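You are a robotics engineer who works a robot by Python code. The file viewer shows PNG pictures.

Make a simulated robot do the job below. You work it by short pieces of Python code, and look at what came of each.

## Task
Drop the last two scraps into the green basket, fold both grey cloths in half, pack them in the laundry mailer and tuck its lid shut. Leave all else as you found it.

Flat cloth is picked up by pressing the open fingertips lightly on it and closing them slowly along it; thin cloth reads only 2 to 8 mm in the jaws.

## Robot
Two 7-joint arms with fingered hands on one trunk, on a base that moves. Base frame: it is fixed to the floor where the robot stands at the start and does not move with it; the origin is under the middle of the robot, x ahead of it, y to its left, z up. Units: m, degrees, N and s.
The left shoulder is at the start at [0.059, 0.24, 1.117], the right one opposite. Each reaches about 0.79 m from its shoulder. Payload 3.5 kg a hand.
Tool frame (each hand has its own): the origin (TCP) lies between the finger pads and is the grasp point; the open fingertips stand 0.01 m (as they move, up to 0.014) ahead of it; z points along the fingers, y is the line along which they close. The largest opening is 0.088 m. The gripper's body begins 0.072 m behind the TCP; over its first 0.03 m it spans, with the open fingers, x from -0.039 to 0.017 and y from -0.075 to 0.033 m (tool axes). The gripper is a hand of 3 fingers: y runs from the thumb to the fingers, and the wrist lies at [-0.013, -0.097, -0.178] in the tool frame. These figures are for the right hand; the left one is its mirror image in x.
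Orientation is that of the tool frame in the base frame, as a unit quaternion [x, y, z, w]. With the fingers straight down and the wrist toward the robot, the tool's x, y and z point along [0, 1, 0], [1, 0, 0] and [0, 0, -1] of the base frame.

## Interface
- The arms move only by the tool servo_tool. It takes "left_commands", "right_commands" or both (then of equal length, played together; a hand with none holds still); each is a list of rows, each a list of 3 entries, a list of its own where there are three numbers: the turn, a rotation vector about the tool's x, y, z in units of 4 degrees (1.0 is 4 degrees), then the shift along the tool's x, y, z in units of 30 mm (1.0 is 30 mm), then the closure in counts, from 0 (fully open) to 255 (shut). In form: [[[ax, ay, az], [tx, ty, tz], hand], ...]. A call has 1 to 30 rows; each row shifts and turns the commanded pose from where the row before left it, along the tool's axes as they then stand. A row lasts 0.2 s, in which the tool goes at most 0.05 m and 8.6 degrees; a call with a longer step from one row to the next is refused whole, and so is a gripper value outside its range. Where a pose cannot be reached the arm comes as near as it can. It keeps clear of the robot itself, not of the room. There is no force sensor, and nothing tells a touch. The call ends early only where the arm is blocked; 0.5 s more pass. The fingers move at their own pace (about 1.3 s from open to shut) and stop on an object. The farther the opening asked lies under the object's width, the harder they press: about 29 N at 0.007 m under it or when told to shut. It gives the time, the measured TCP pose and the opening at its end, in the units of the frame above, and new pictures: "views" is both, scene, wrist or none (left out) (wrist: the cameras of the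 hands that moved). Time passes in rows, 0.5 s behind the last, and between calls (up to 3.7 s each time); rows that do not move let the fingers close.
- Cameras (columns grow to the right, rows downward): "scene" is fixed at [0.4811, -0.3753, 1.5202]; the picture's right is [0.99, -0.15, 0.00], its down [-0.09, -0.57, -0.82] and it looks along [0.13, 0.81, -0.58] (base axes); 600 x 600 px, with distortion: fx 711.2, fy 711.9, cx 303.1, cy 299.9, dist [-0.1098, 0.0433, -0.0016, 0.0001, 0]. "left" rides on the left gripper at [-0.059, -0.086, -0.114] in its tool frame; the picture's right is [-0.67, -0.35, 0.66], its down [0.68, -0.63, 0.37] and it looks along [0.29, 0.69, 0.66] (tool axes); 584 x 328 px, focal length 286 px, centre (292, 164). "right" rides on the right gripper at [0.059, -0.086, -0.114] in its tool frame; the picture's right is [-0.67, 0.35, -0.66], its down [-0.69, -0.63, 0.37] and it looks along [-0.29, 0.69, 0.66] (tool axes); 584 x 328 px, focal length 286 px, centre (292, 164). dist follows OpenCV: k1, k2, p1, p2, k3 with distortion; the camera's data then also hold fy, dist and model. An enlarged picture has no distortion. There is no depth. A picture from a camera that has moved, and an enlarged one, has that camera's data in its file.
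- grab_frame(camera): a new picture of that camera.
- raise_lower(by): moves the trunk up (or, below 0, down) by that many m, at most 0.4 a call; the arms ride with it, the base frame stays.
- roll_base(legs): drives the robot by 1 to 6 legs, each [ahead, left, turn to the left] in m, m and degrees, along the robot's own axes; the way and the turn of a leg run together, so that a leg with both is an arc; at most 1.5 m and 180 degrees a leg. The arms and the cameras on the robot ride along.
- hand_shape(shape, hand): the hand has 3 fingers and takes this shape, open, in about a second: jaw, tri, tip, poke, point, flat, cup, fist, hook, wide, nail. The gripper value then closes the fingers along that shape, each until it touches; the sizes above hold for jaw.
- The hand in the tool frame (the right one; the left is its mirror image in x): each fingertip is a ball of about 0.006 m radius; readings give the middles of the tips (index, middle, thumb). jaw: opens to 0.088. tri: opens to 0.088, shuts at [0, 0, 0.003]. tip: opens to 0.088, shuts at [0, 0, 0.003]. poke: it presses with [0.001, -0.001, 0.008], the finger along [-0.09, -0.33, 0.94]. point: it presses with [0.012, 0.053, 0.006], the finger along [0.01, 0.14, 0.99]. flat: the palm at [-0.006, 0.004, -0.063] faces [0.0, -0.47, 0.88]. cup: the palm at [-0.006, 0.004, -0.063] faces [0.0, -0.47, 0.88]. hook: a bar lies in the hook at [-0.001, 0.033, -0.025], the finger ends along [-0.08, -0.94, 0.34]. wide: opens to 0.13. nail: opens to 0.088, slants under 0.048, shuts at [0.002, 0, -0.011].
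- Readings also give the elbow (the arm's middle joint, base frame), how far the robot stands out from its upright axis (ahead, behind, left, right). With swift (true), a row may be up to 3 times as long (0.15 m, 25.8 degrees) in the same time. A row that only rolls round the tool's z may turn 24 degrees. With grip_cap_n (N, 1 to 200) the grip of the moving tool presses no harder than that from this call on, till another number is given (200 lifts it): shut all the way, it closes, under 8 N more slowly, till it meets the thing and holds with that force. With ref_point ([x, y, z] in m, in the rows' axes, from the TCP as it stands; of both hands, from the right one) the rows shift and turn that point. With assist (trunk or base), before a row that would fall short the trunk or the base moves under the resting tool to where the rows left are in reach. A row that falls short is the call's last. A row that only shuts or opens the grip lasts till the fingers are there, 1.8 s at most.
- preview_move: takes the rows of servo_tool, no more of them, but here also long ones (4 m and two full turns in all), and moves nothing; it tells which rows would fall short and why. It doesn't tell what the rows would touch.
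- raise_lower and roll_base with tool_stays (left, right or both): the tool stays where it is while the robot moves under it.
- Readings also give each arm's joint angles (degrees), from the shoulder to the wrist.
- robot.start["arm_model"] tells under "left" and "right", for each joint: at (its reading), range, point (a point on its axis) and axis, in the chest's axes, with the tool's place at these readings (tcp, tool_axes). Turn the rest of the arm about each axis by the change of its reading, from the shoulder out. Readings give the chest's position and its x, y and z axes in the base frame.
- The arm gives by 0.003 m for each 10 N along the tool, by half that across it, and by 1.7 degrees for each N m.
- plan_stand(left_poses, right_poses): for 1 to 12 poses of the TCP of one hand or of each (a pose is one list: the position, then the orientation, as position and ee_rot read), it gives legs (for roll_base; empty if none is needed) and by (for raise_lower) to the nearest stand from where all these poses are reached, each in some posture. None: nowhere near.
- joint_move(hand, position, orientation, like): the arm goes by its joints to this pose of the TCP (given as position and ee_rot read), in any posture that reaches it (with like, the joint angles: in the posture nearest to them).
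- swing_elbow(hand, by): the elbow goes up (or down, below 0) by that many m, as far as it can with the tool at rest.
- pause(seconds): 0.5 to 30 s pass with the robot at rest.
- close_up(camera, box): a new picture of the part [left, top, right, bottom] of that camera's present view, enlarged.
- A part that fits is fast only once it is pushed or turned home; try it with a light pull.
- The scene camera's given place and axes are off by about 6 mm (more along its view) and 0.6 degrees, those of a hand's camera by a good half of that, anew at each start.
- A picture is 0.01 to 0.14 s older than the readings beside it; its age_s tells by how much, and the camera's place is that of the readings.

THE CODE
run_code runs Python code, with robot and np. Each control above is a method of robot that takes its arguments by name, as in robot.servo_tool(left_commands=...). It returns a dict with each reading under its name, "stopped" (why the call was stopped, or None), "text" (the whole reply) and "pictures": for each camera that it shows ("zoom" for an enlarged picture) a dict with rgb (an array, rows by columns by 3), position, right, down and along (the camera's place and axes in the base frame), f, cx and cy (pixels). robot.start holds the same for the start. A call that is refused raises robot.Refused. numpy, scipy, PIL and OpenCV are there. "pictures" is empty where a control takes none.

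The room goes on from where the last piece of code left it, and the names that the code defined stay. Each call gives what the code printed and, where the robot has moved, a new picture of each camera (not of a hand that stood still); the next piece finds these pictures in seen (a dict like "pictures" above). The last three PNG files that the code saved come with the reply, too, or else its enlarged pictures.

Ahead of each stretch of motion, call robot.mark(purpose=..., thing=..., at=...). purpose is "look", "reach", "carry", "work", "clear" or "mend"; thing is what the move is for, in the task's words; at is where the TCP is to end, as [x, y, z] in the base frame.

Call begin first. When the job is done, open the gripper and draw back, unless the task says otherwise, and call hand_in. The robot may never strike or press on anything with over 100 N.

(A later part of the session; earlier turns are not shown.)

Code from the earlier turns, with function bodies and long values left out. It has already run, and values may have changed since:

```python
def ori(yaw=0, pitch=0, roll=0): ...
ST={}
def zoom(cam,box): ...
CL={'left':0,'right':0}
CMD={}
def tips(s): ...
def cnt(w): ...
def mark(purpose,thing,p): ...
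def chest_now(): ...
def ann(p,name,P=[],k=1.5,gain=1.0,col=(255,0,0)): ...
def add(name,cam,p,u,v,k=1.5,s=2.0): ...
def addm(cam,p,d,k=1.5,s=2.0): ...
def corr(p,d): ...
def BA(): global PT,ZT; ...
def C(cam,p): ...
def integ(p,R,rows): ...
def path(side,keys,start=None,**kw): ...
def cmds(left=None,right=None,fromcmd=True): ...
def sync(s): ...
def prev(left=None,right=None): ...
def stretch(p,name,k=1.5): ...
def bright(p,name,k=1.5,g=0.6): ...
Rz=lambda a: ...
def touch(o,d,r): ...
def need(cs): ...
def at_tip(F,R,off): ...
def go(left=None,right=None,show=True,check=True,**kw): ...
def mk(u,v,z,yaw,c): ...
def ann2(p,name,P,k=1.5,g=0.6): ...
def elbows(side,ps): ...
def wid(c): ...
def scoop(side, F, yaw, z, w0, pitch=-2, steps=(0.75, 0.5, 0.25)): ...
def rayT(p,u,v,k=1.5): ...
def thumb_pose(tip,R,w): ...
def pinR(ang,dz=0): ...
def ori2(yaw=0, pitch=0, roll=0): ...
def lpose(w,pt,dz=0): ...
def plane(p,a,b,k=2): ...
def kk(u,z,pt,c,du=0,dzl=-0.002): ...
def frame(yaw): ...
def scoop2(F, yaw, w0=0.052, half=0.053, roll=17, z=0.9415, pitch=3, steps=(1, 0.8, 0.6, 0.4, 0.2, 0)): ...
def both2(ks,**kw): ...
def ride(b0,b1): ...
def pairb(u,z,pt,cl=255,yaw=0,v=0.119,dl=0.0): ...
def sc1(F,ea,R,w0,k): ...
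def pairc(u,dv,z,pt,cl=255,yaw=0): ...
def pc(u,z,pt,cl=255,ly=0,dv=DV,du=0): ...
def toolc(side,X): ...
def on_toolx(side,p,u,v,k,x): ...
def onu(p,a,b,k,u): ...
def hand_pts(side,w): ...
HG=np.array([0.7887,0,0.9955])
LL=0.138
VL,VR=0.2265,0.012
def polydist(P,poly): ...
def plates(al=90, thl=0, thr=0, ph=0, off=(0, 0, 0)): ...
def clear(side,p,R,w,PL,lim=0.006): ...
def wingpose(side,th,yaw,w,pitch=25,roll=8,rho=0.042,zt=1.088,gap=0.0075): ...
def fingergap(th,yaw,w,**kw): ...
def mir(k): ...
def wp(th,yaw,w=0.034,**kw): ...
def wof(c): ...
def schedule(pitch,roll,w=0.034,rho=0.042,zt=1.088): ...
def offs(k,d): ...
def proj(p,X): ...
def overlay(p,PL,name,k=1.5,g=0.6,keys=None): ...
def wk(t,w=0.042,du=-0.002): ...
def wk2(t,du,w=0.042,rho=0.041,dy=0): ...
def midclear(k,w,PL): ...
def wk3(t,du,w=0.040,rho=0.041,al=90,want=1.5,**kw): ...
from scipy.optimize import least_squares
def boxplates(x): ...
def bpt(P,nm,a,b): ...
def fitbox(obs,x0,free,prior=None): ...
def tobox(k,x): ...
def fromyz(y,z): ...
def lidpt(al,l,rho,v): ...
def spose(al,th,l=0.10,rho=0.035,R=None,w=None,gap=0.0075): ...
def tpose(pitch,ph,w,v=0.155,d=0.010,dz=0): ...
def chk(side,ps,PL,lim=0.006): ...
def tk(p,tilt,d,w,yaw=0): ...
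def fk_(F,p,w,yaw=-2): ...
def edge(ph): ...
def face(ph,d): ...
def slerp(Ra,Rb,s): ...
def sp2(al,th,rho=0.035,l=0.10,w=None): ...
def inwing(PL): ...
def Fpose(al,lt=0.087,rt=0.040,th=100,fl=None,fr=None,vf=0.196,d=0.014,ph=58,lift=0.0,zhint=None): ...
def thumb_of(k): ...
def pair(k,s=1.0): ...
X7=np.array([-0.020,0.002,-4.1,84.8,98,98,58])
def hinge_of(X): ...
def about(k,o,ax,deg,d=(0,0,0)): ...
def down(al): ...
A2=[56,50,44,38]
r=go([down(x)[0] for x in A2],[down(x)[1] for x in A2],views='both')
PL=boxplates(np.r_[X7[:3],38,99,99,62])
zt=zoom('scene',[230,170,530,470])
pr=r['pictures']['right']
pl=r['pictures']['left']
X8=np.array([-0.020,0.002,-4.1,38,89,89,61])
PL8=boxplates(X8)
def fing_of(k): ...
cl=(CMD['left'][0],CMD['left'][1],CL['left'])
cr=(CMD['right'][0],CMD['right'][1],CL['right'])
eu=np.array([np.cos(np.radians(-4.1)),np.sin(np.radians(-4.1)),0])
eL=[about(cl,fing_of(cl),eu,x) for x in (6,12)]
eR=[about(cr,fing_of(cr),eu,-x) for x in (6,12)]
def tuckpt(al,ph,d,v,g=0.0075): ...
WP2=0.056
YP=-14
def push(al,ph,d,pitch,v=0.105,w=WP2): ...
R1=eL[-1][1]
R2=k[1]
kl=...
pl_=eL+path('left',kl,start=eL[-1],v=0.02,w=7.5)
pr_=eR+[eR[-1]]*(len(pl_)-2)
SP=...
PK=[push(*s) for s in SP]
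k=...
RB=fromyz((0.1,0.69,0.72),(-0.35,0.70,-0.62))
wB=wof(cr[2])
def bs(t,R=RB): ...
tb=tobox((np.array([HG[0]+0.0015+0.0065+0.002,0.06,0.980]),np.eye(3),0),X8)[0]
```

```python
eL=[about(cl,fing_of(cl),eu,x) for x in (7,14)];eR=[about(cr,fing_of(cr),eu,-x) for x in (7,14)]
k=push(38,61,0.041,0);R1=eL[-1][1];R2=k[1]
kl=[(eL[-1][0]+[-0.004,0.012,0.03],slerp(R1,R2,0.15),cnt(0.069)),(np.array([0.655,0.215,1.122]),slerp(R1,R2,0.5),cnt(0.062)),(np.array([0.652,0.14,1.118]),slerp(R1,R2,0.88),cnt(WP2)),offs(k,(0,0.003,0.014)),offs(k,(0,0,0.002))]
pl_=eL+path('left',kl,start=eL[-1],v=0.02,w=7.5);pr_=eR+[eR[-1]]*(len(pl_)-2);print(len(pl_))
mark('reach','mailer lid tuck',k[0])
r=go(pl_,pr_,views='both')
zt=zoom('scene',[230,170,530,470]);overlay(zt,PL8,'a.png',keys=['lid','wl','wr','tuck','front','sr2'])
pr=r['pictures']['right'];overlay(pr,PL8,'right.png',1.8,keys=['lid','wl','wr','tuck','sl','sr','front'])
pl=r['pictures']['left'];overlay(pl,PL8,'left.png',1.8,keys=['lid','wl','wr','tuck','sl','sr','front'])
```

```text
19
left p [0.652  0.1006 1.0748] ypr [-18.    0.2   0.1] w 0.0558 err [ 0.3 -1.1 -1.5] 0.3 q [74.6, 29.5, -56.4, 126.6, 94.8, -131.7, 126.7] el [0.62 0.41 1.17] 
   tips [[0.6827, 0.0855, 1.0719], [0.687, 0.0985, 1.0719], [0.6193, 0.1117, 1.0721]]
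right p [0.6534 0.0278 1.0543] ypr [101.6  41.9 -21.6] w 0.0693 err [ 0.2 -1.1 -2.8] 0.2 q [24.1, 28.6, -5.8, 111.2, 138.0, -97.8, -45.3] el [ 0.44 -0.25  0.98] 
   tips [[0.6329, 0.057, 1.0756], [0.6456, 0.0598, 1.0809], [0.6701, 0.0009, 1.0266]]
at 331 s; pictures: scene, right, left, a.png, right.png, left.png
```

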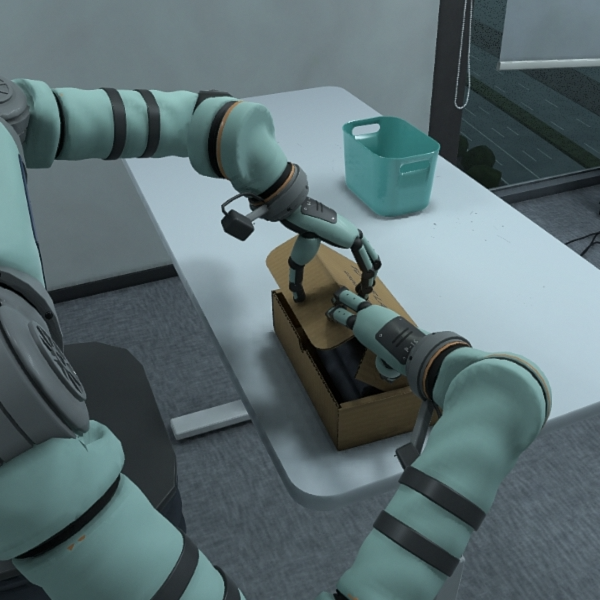

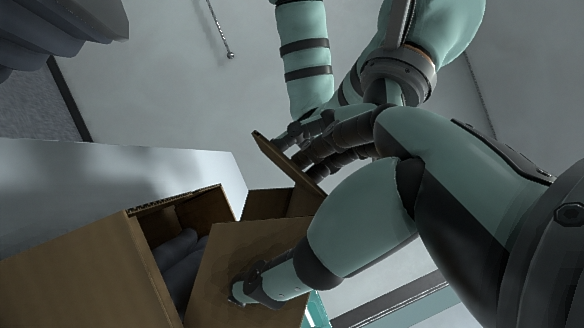

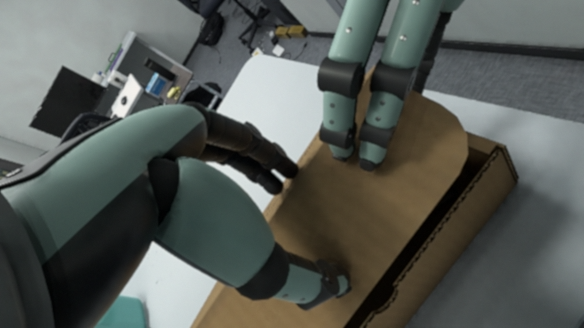

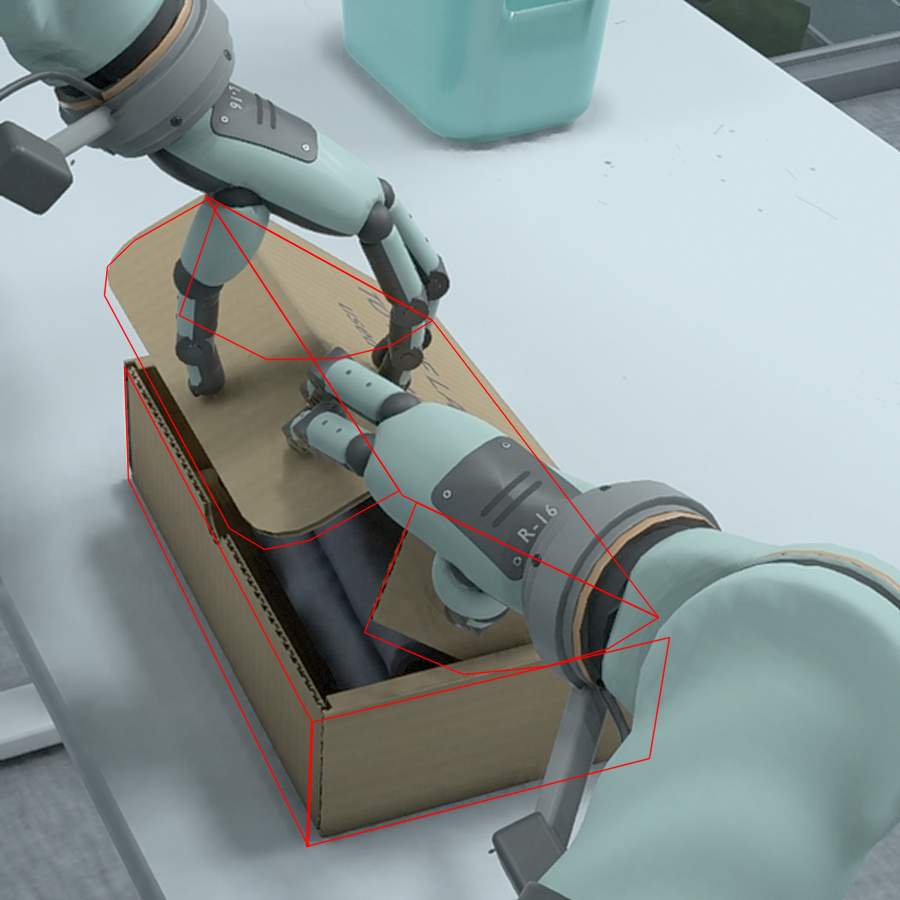

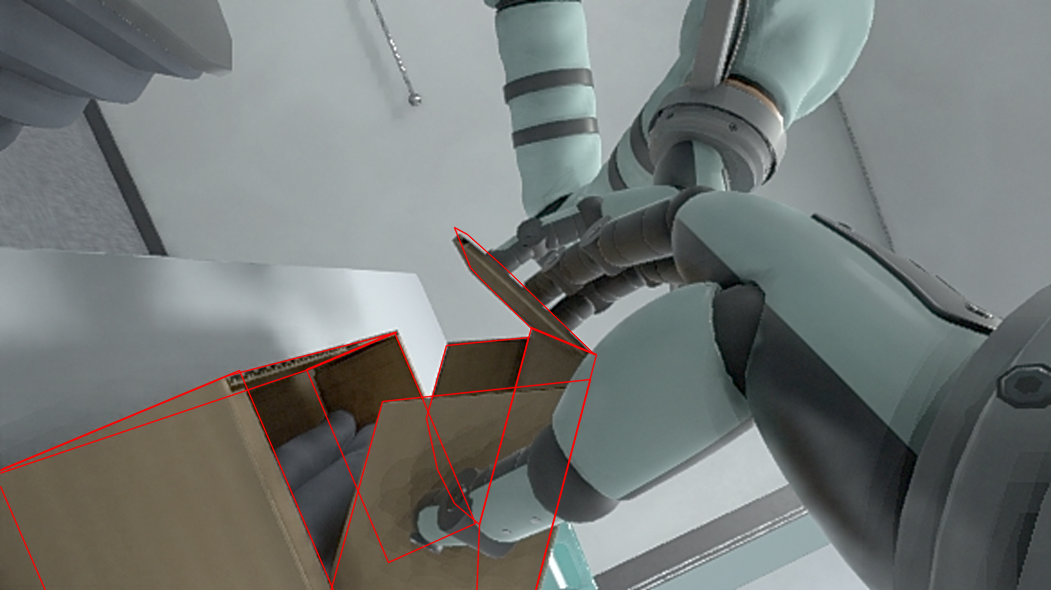

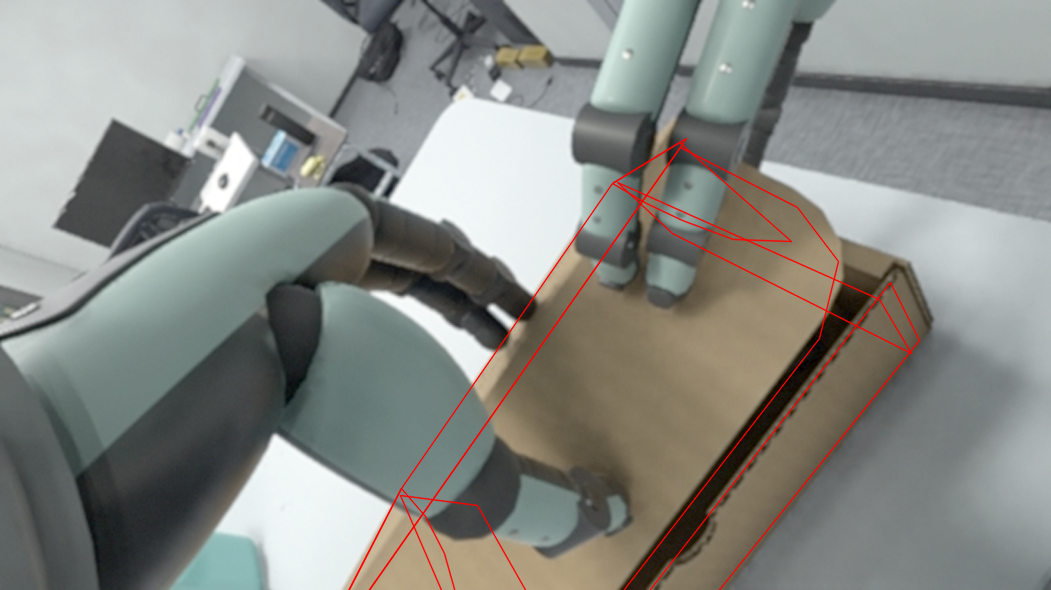

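```python
cr=(CMD['right'][0],CMD['right'][1],CL['right']);R1=cr[1]
kr=[(cr[0]+[0.003,-0.035,0.012],slerp(R1,RB,0.1),cr[2]),(np.array([0.735,-0.018,1.058]),slerp(R1,RB,0.6),cr[2]),bs((0.792,-0.002,0.992)),bs((0.786,0.042,0.981)),bs(tb)]
ps=path('right',kr,v=0.02,w=7);print(len(ps))
PB=dict(PL8);o,e1,e2,_=PL8['lid'];PB['back']=(o*[1,1,0]+[0,0,0.929],e1,np.array([0,0,1.]),np.array([(0.0,0),(0.24,0),(0.24,0.0665),(0.0,0.0665)]))
chk('right',ps,PB,0.008)
XL=np.vstack([L_[:,:3]@ST['left']['R'].T+ST['left']['p'] for L_ in hand_pts('left',0.056).values()])
print([round(min(np.linalg.norm((L_[:,:3]@k[1].T+k[0])[:,None]-XL[None],axis=2).min() for L_ in hand_pts('right',wB).values()),3) for k in ps])
mark('reach','mailer back wall',ps[-1][0])
r=go(right=ps,views='both')
zt=zoom('scene',[230,170,530,470]);overlay(zt,PL8,'a.png',keys=['lid','wl','wr','tuck','front','sr2'])
pr=r['pictures']['right'];overlay(pr,PB,'right.png',1.8,keys=['lid','wr','tuck','sr2','front','back'])
pl=robot.grab_frame(camera='left')['pictures']['left'];overlay(pl,PL8,'left.png',1.8,keys=['lid','wl','wr','tuck','sl','sr','front'])
```

```text
15
right 0 [0.653 0.02  1.061] {'idx17-tuck': 2.2, 'mid17-lid': 3.5, 'mid17-tuck': 2.2}
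right 1 [0.655 0.001 1.067] {'idx17-tuck': 7.5, 'mid17-lid': 7.1, 'mid17-tuck': 7.1}
right 2 [ 0.664 -0.01   1.069] {'idx17-lid': 5.6, 'idx17-tuck': 5.6}
right 14 [0.779 0.083 1.012] {'thb17-back': 2.5}
[np.float64(0.052), np.float64(0.064), np.float64(0.067), np.float64(0.065), np.float64(0.067), np.float64(0.073), np.float64(0.081), np.float64(0.088), np.float64(0.096), np.float64(0.105), np.float64(0.111), np.float64(0.109), np.float64(0.105), np.float64(0.098), np.float64(0.093)]
right p [0.7801 0.0817 1.0106] ypr [101.6  49.   18.1] w 0.069 err [ 0.6 -1.4 -1.4] 0.2 q [50.5, 13.7, -6.6, 52.9, 143.2, -113.3, -28.1] el [ 0.56 -0.15  1.04] 
   tips [[0.778, 0.1112, 1.0398], [0.7912, 0.1141, 1.0355], [0.7752, 0.0543, 0.979]]
at 334 s; pictures: scene, right, left, a.png, right.png, left.png
```

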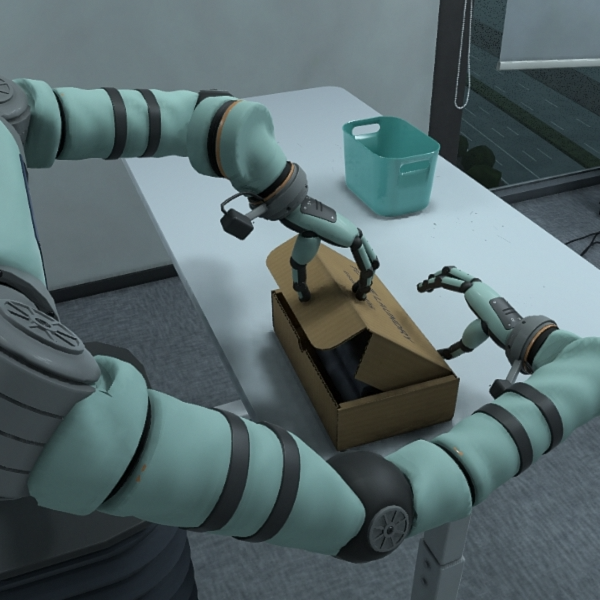

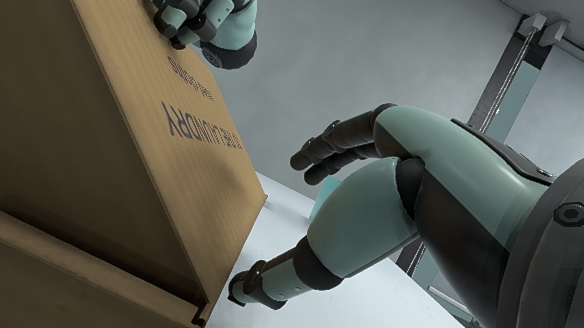

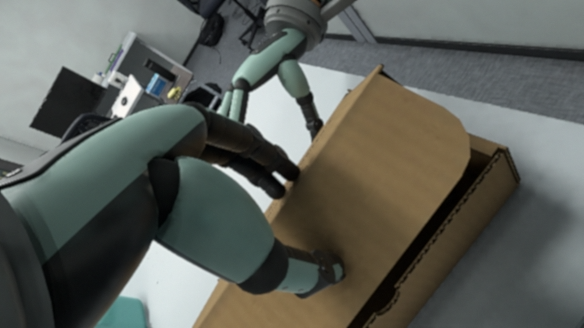

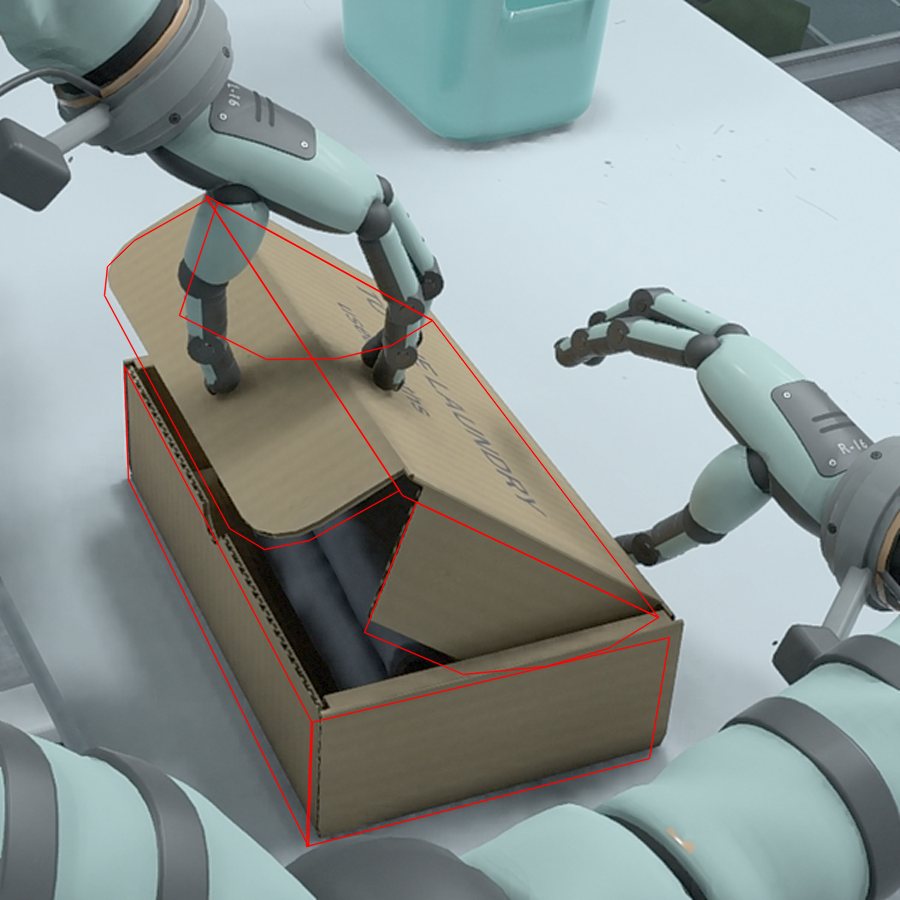

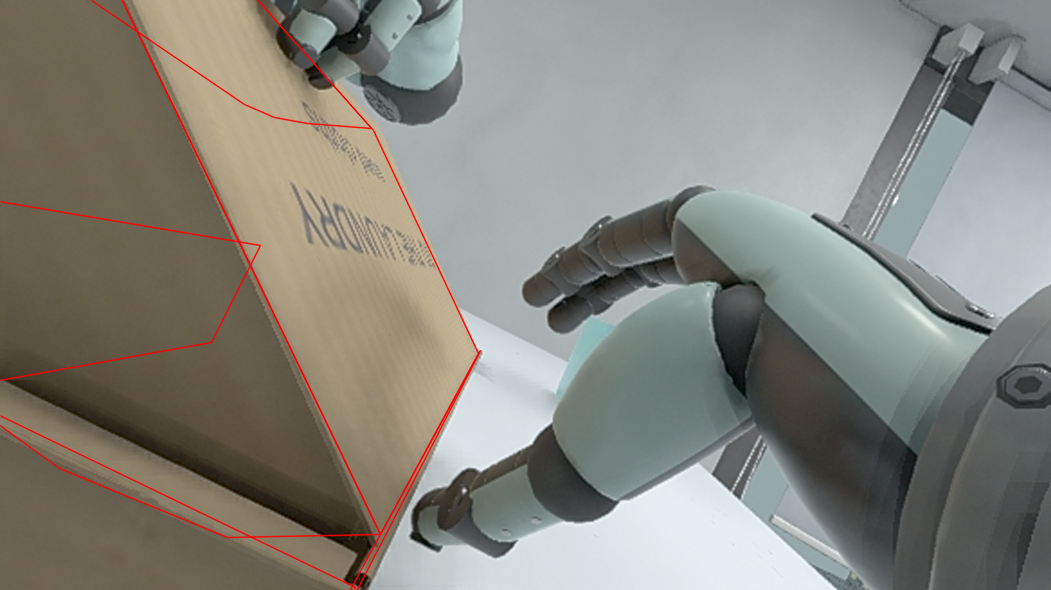

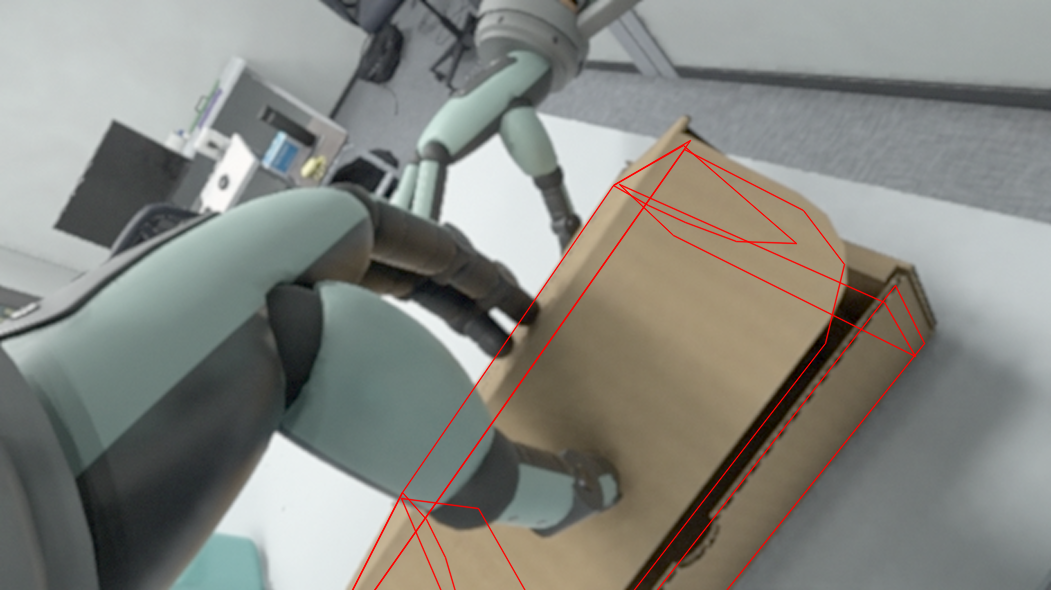

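```python
print(ST['left']['p'],ST['left']['w'],ST['left']['tips'],tips('left').round(4))
z1=zoom('scene',[260,270,400,410]);bright(z1,'a.png',1.5,0.5)
obs=[(zt,124,362,1.5,'front',0.24,0.065),(zt,321,714,1.5,'front',0.003,0.065),(zt,320,837,1.5,'front',0.003,0),(zt,410,476,1.5,'lid',VR,LL),(zt,370,623,1.5,'wr',0.053,0.1115),(zt,658,607,1.5,'lid',VR,0),
(pl,686,121,1.8,'lid',VR,LL),(pl,908,266,1.8,'front',0.003,0.065),(pl,936,325,1.8,'front',0.003,0),(pr,480,352,1.8,'lid',VL,0),(pr,375,130,1.8,'lid',VL,LL),(pr,372,545,1.8,'lid',VR,0)]
X9=fitbox(obs,X8,[0,1,2,3])
def intuck(X):
    P=boxplates(X);o,e1,e2,_=P['tuck'];D=tips('left')[2]-o;print('thumb v,d,gap',round(D@e1,4),round(D@e2,4),round(D@np.cross(e2,e1),4))
    o,e1,e2,_=P['lid'];E=tips('left')[:2]-o;print('fingers v,l,gap',np.c_[E@e1,E@e2,E@np.cross(e2,e1)].round(4).tolist())
intuck(X8);intuck(X9)
```

```text
[0.6524 0.1012 1.076 ] 0.0488 [[-0.0046  0.031   0.0043]
 [ 0.0089  0.0301  0.003 ]
 [ 0.0001 -0.0292  0.003 ]] [[0.6805 0.0871 1.0719]
 [0.6838 0.1002 1.0732]
 [0.6247 0.1104 1.0728]]
x [-0.0203, -0.0003, -3.7432, 39.6174, 89.0, 89.0, 61.0] 
res mm [[0.1, 2.0], [-1.5, 3.7], [-2.9, 5.3], [1.2, 4.9], [0.3, 2.1], [1.5, 4.6], [-0.9, 0.9], [-3.5, 3.4], [-4.1, 4.9], [-1.7, 0.3], [1.0, -2.9], [1.2, -0.4]]
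thumb v,d,gap 0.1032 0.0345 -0.0064
fingers v,l,gap [[0.084, 0.1146, -0.0074], [0.0974, 0.1135, -0.0099]]
thumb v,d,gap 0.1059 0.0381 -0.0035
fingers v,l,gap [[0.0864, 0.1148, -0.0041], [0.0997, 0.1138, -0.0067]]
at 334 s; pictures: a.png
```

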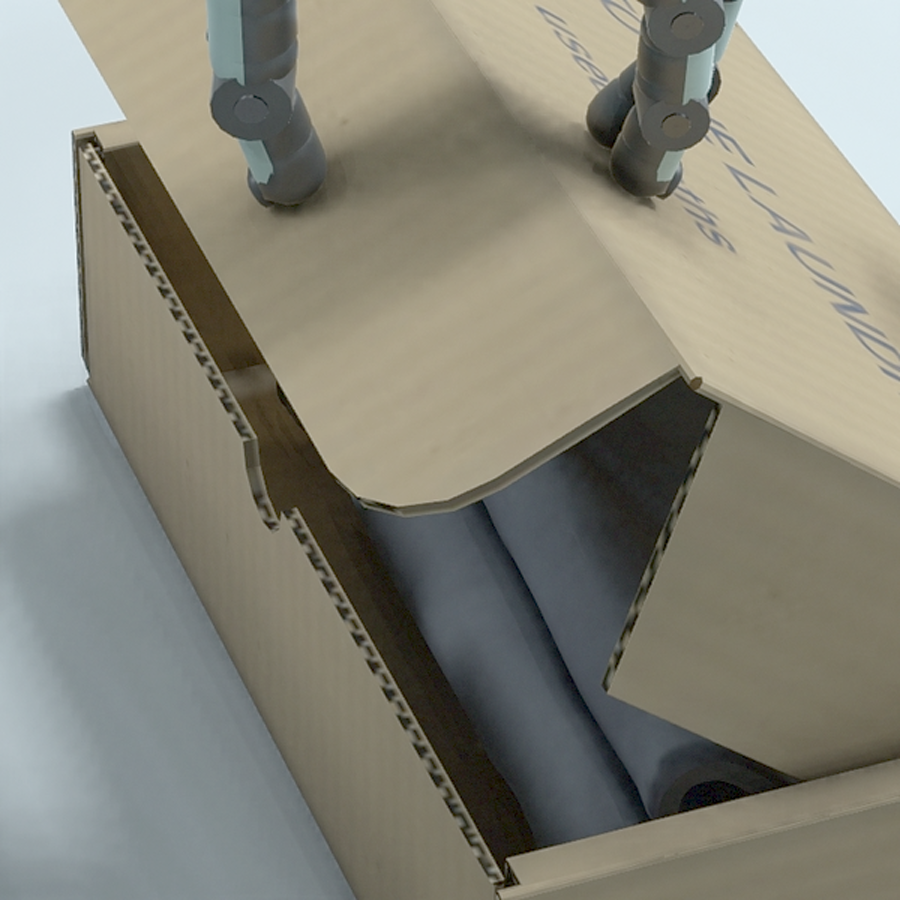

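```python
def push2(al,ph,d,clr=2.5,w=0.052,v=0.1035):
    PLn={'lid':plates(al,89,89,ph)['lid']}
    for p in np.arange(-2,60,0.5):
        R=ori(YP,p,0);k=(tuckpt(al,ph,d,v)-R@np.array([0,-0.007-w/2,0.003]),R,cnt(WP2))
        c=clear('left',k[0],R,w,PLn,0.1)
        if min(x for n,x in c.items() if n[:3] in('idx','mid'))>=clr: return tobox(k,X8),p
SP=[(37.5,68,0.037,1.5),(36.5,76,0.0365,2.5),(35.3,84,0.036,3),(34,92,0.0355,3),(32.5,99,0.035,3),(31,106,0.035,3)]
PK=[]
for s in SP:
    k,p=push2(*s);PK.append(k);print(s,p,k[0].round(4))
print(CMD['left'][0])
kb=bs(tb+[-0.003,0.001,0.001])
mark('work','mailer lid tuck',PK[-1][0])
r=go(PK,[kb]*len(PK),views='both')
X10=np.r_[X8[:3],31,89,89,106];PL=boxplates(X10)
zt=zoom('scene',[230,170,530,470]);overlay(zt,PL,'a.png',keys=['lid','wl','wr','tuck','front','sr2'])
z1=zoom('scene',[260,270,400,410]);bright(z1,'right.png',1.5,0.5)
pl=r['pictures']['left'];overlay(pl,PL,'left.png',1.8,keys=['lid','tuck','sr','front'])
intuck(X10)
```

```text
(37.5, 68, 0.037, 1.5) 4.0 [0.6537 0.1006 1.0725]
(36.5, 76, 0.0365, 2.5) 8.5 [0.6545 0.1007 1.068 ]
(35.3, 84, 0.036, 3) 12.0 [0.6558 0.1007 1.0629]
(34, 92, 0.0355, 3) 14.0 [0.6579 0.1007 1.0574]
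(32.5, 99, 0.035, 3) 15.5 [0.66   0.1006 1.0523]
(31, 106, 0.035, 3) 17.0 [0.6623 0.1005 1.0472]
[0.6517 0.1017 1.0763]
left p [0.6612 0.0994 1.0465] ypr [-18.3  16.8   0. ] w 0.0576 err [-1.1 -1.1 -0.7] 0.3 q [65.1, 29.4, -63.5, 133.6, 64.0, -127.5, 123.0] el [0.6  0.42 1.11] 
   tips [[0.6909, 0.0839, 1.0519], [0.6959, 0.0974, 1.0527], [0.627, 0.1107, 1.0337]]
right p [0.7774 0.083  1.0119] ypr [101.6  49.1  18.1] w 0.0694 err [ 0.9 -1.  -1.1] 0.1 q [50.1, 13.6, -6.7, 53.8, 143.1, -113.1, -27.8] el [ 0.56 -0.15  1.04] 
   tips [[0.7753, 0.1126, 1.0411], [0.7884, 0.1154, 1.0369], [0.7737, 0.0559, 0.9812]]
thumb v,d,gap 0.1038 0.0376 -0.0132
fingers v,l,gap [[0.0816, 0.0935, -0.0096], [0.0954, 0.0904, -0.0124]]
at 335 s; pictures: scene, left, a.png, right.png, left.png
```

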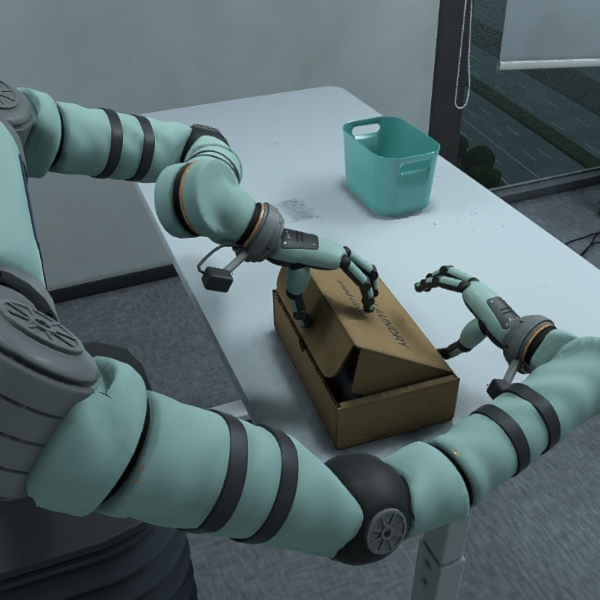

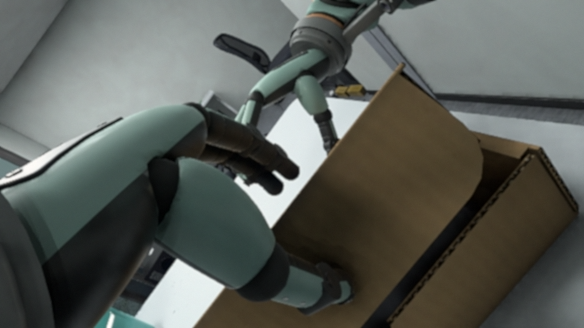

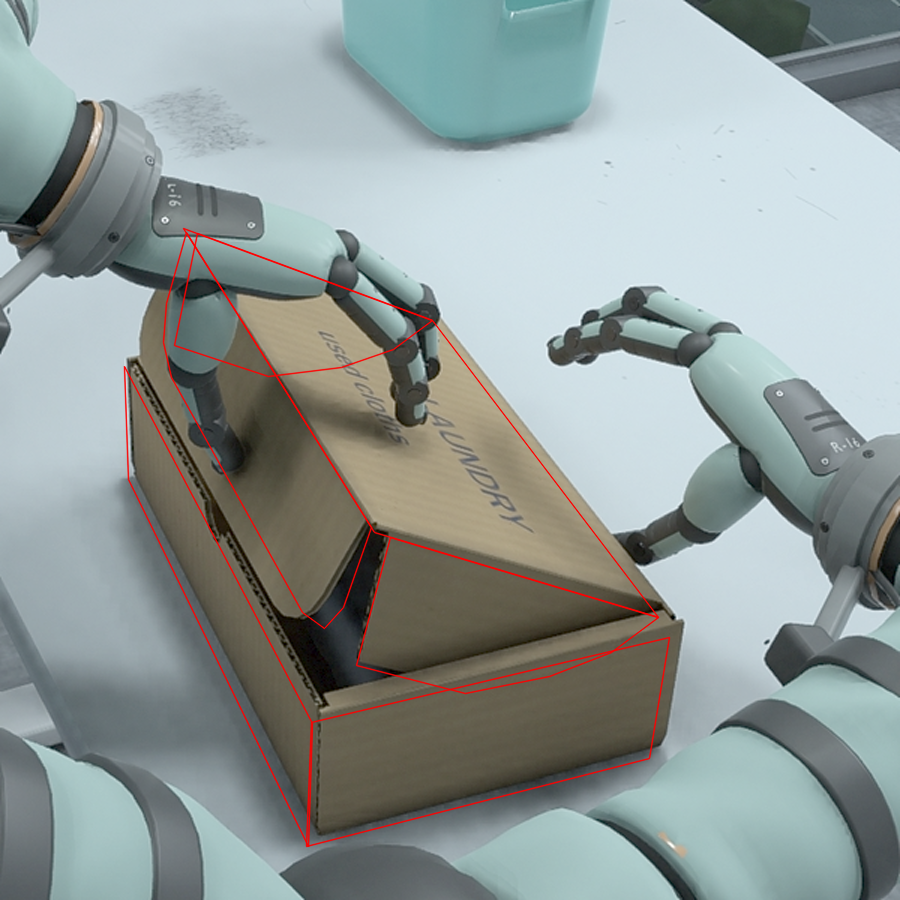

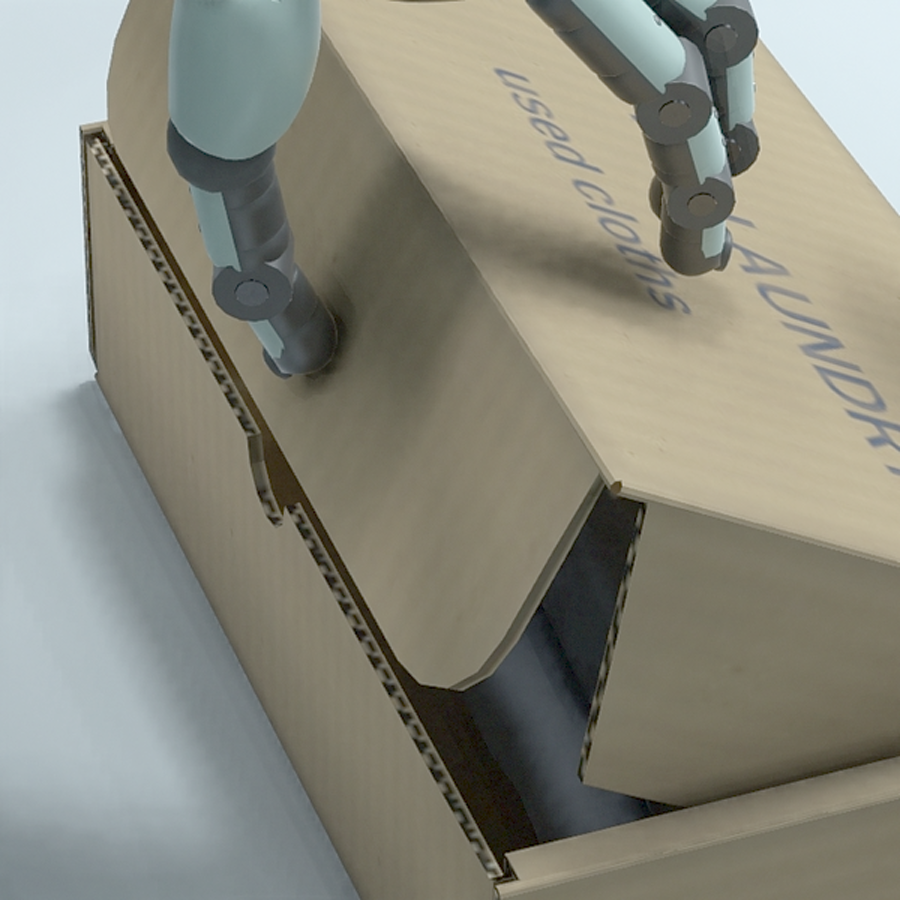

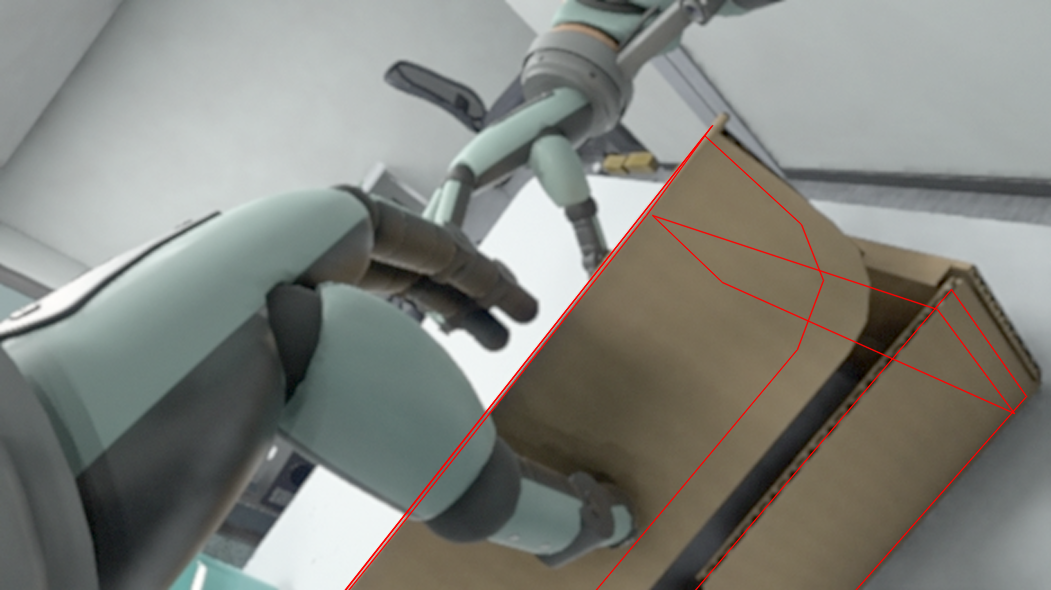

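```python
def edgefit(X0,pts,free):
    # pts: (pic,u,v,k,plate,b): the pixel lies on the line of that plate at e2 = b
    X0=np.array(X0,float);sc=np.array([.001,.001,1,1,1,1,1.])
    def res(y):
        x=X0.copy();x[free]=y*sc[free];P=boxplates(x);e=[]
        for p,u,v,k,nm,b in pts:
            o,d=rayT(p,u,v,k);A=bpt(P,nm,0,b);n=np.cross(d,P[nm][1]);n/=np.linalg.norm(n);e.append((A-o)@n*1000)
        return np.array(e)
    s=least_squares(res,X0[free]/sc[free]);x=X0.copy();x[free]=s.x*sc[free];print(x.round(4).tolist(),s.fun.round(1));return x
zl=zoom('left',[330,130,530,328]);bright(zl,'left.png',1.5,0.5)
for TL in (0.057,0.055,0.053):
    pts=[(z1,612,485,1.5,'lid',LL),(z1,345,57,1.5,'lid',LL),(z1,400,665,1.5,'tuck',TL),(z1,250,405,1.5,'tuck',TL),(z1,130,170,1.5,'tuck',TL),(z1,495,885,1.5,'front',0.065),(z1,88,135,1.5,'front',0.065),
     (pl,710,128,1.8,'lid',LL),(pl,500,400,1.8,'lid',LL),(pl,852,352,1.8,'tuck',TL),(pl,652,588,1.8,'tuck',TL),(pl,955,278,1.8,'front',0.065),(pl,702,575,1.8,'front',0.065),(pl,1030,395,1.8,'front',0),(pl,860,586,1.8,'front',0)]
    X11=edgefit([-0.02,0.002,-4.1,31,89,89,95],pts,[0,2,3,6]);intuck(X11)
    print('tip',(bpt(plates(X11[3],89,89,X11[6]),'tuck',0.1,TL)-HG)[[0,2]].round(4))
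```

```text
[-0.0184, 0.002, -4.4656, 30.4553, 89.0, 89.0, 91.375] [-1.4 -1.  -2.4 -0.4 -1.  -3.1 -0.5 -0.6  0.6  2.6  2.9  0.7  1.2  1.5  1.6]
thumb v,d,gap 0.1032 0.0391 -0.0049
fingers v,l,gap [[0.0815, 0.0945, -0.0098], [0.0953, 0.0915, -0.0125]]
tip [-0.1467  0.0201]
[-0.0184, 0.002, -4.4768, 30.3818, 89.0, 89.0, 88.576] [-1.6 -1.1 -2.6 -0.6 -1.2 -3.1 -0.5 -0.8  0.5  3.2  3.5  0.7  1.3  1.5  1.6]
thumb v,d,gap 0.1032 0.0391 -0.0031
fingers v,l,gap [[0.0815, 0.0945, -0.0099], [0.0953, 0.0914, -0.0127]]
tip [-0.148   0.0231]
[-0.0184, 0.002, -4.4818, 30.2921, 89.0, 89.0, 85.4682] [-1.8 -1.3 -2.7 -0.8 -1.4 -3.1 -0.5 -1.   0.2  3.8  4.1  0.7  1.3  1.5  1.6]
thumb v,d,gap 0.1032 0.039 -0.001
fingers v,l,gap [[0.0814, 0.0945, -0.0101], [0.0953, 0.0914, -0.0128]]
tip [-0.1494  0.0261]
at 335 s; pictures: left.png
```

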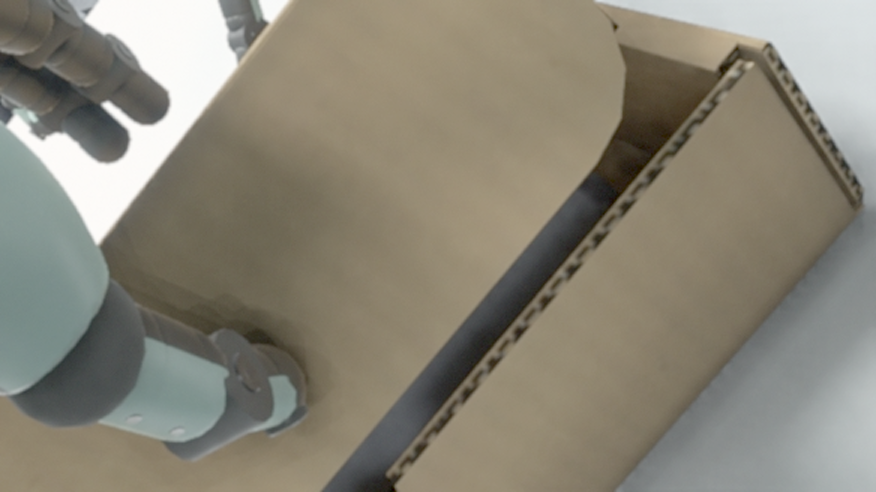

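```python
X11=np.array([-0.0184,0.002,-4.4,30.4,89,89,94.5])
def push3(al,ph,d,clr=2.0,w=0.0575,v=0.1032,pitch=None):
    PLn={'lid':plates(al,89,89,ph)['lid']}
    for p in (np.arange(10,60,0.5) if pitch is None else [pitch]):
        R=ori(YP,p,0);k=(tuckpt(al,ph,d,v)-R@np.array([0,-0.007-w/2,0.003]),R,cnt(WP2))
        c=clear('left',k[0],R,w,PLn,0.1)
        if pitch is not None or min(x for n,x in c.items() if n[:3] in('idx','mid'))>=clr: return tobox(k,X11),p
k0,_=push3(30.4,94.5,0.039,pitch=17);dC=CMD['left'][0]-k0[0];print(dC.round(4))
PK=[]
for s in [(29.7,100,0.0387),(28.8,105.5,0.0384),(27.5,111,0.038)]:
    k,p=push3(*s,clr=2.5);PK.append(offs(k,dC));print(s,p,PK[-1][0].round(4))
r=go(left=PK,views='both')
X10=np.r_[X11[:3],27.5,89,89,110];PL=boxplates(X10)
zt=zoom('scene',[230,170,530,470]);overlay(zt,PL,'a.png',keys=['lid','wl','wr','tuck','front','sr2'])
z1=zoom('scene',[260,270,400,410]);bright(z1,'right.png',1.5,0.5)
pl=r['pictures']['left'];overlay(pl,PL,'left.png',1.8,keys=['lid','tuck','sr','front'])
intuck(X10)
```

```text
[0.0042 0.0003 0.0004]
(29.7, 100, 0.0387) 17.0 [0.6651 0.1003 1.0437]
(28.8, 105.5, 0.0384) 17.5 [0.6679 0.1001 1.0403]
(27.5, 111, 0.038) 18.0 [0.6707 0.0999 1.0366]
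left p [0.6706 0.0998 1.0359] ypr [-18.5  17.7  -0.2] w 0.0568 err [-0.1 -0.1 -0.7] 0.4 q [63.9, 30.3, -64.9, 132.3, 58.5, -122.4, 119.8] el [0.59 0.43 1.11] 
   tips [[0.7002, 0.0843, 1.0418], [0.7053, 0.0977, 1.0426], [0.639, 0.1096, 1.0223]]
thumb v,d,gap 0.1031 0.0376 -0.003
fingers v,l,gap [[0.0825, 0.0811, -0.01], [0.0963, 0.0778, -0.0126]]
at 337 s; pictures: scene, left, a.png, right.png, left.png
```

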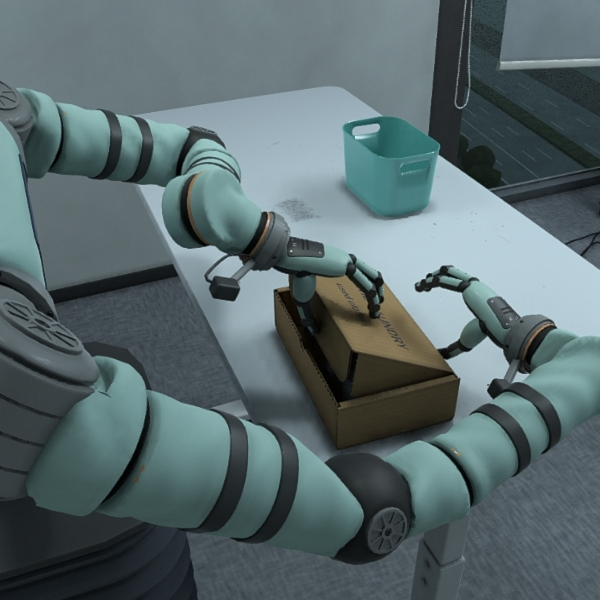

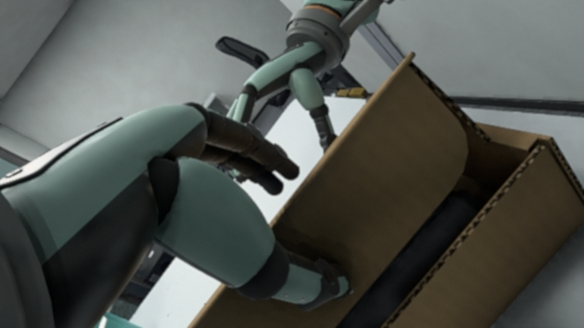

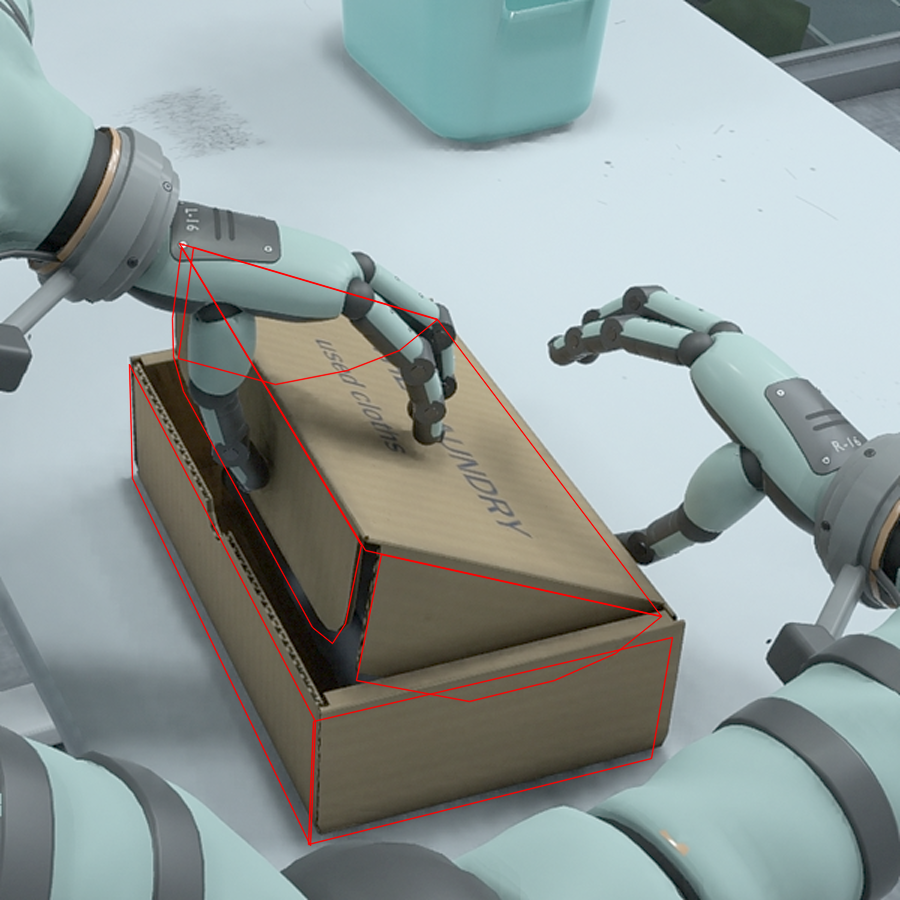

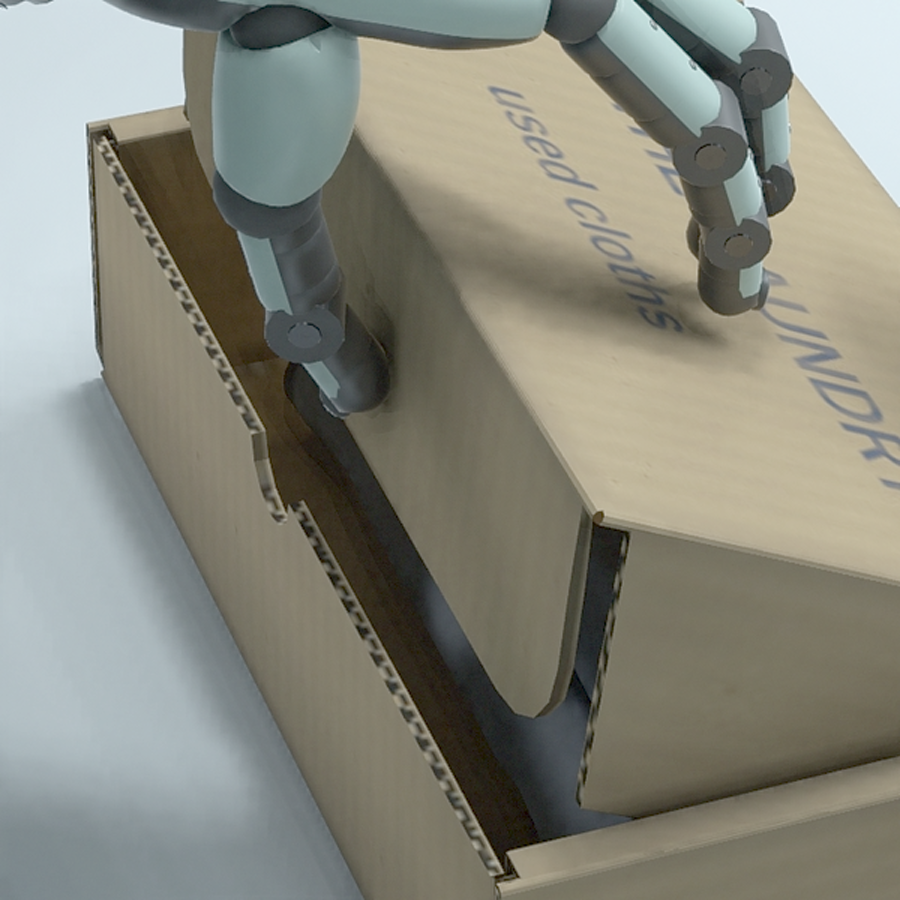

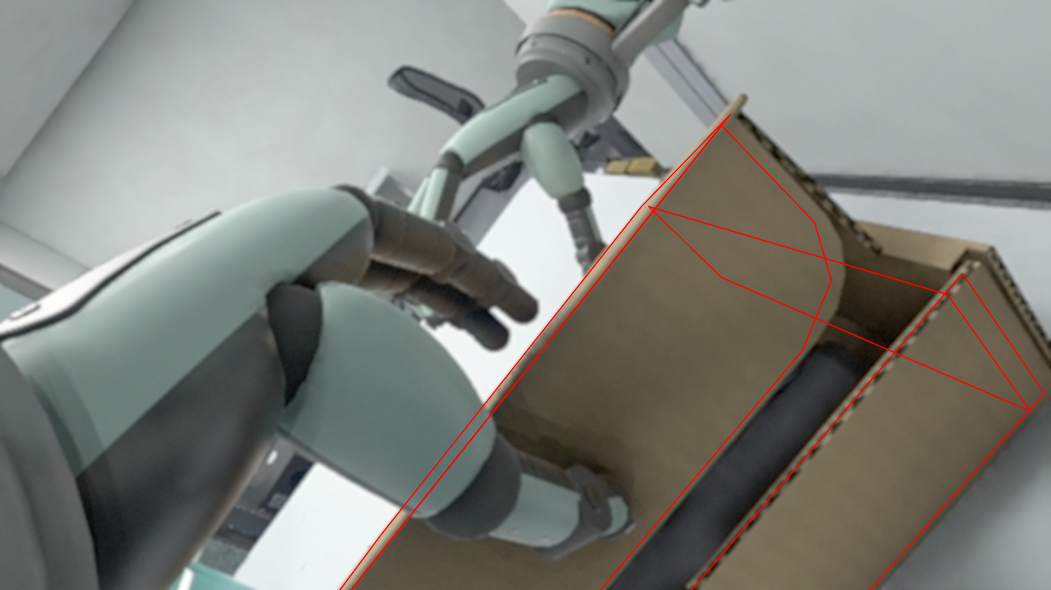

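```python
PK=[]
for s,c in [((25,111,0.038),2.0),((22,110.5,0.038),1.5),((19.3,109.5,0.038),0.8)]:
    k,p=push3(*s,clr=c);PK.append(offs(k,dC));print(s,p,PK[-1][0].round(4),thumb_of(PK[-1]).round(4),clear('left',PK[-1][0],PK[-1][1],0.056,{'front':boxplates(X11)['front']},0.02))
Ff=fing_of(PK[-1]);print(Ff)
def atf(F,pitch,w):
    R=ori(YP-4.4,pitch,0);return (np.array(F)-R@np.array([0,0.006+w/2,0.003]),R,cnt(w))
PB2=[atf(Ff+[0,0,-0.001],12,0.066),atf(Ff+[0,0,-0.002],7,0.076),atf(Ff+[0,0,-0.003],3,0.085)]
for k in PB2: print(thumb_of(k).round(4),clear('left',k[0],k[1],wof(k[2]),{'front':boxplates(X11)['front']},0.02))
mark('work','mailer lid',PB2[-1][0]+[0,0,-0.024])
r=go(left=PK+PB2,views='both')
X10=np.r_[X11[:3],18,89,89,100];PL=boxplates(X10)
zt=zoom('scene',[230,170,530,470]);overlay(zt,PL,'a.png',keys=['lid','tuck','front','sr2'])
z1=zoom('scene',[260,280,400,420]);bright(z1,'right.png',1.5,0.5)
pl=r['pictures']['left'];overlay(pl,PL,'left.png',1.8,keys=['lid','tuck','sr','front'])
intuck(X10)
```

```text
(25, 111, 0.038) 19.5 [0.6693 0.1001 1.0316] [0.639  0.1102 1.0171] {'thb17-front': 19.8}
(22, 110.5, 0.038) 22.0 [0.6674 0.1004 1.026 ] [0.6377 0.1103 1.0101] {'thb17-front': 13.0}
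(19.3, 109.5, 0.038) 24.0 [0.6657 0.1007 1.0207] [0.6365 0.1104 1.0038] {'thb17-front': 7.2}
[0.6963 0.0905 1.0318]
[0.623  0.1149 1.0144] {'thb17-front': 14.8}
[0.6125 0.1184 1.019 ] {}
[0.6035 0.1214 1.0237] {}
Traceback (most recent call last):
  File "code209", line 11, in <module>
    r=go(left=PK+PB2,views='both')
  File "code60", line 7, in go
    r=robot.servo_tool(**a,**kw);note(r,False);bad=False
Refused: row 4 steps farther than a row can; nothing moved
at 337 s; pictures: scene
```

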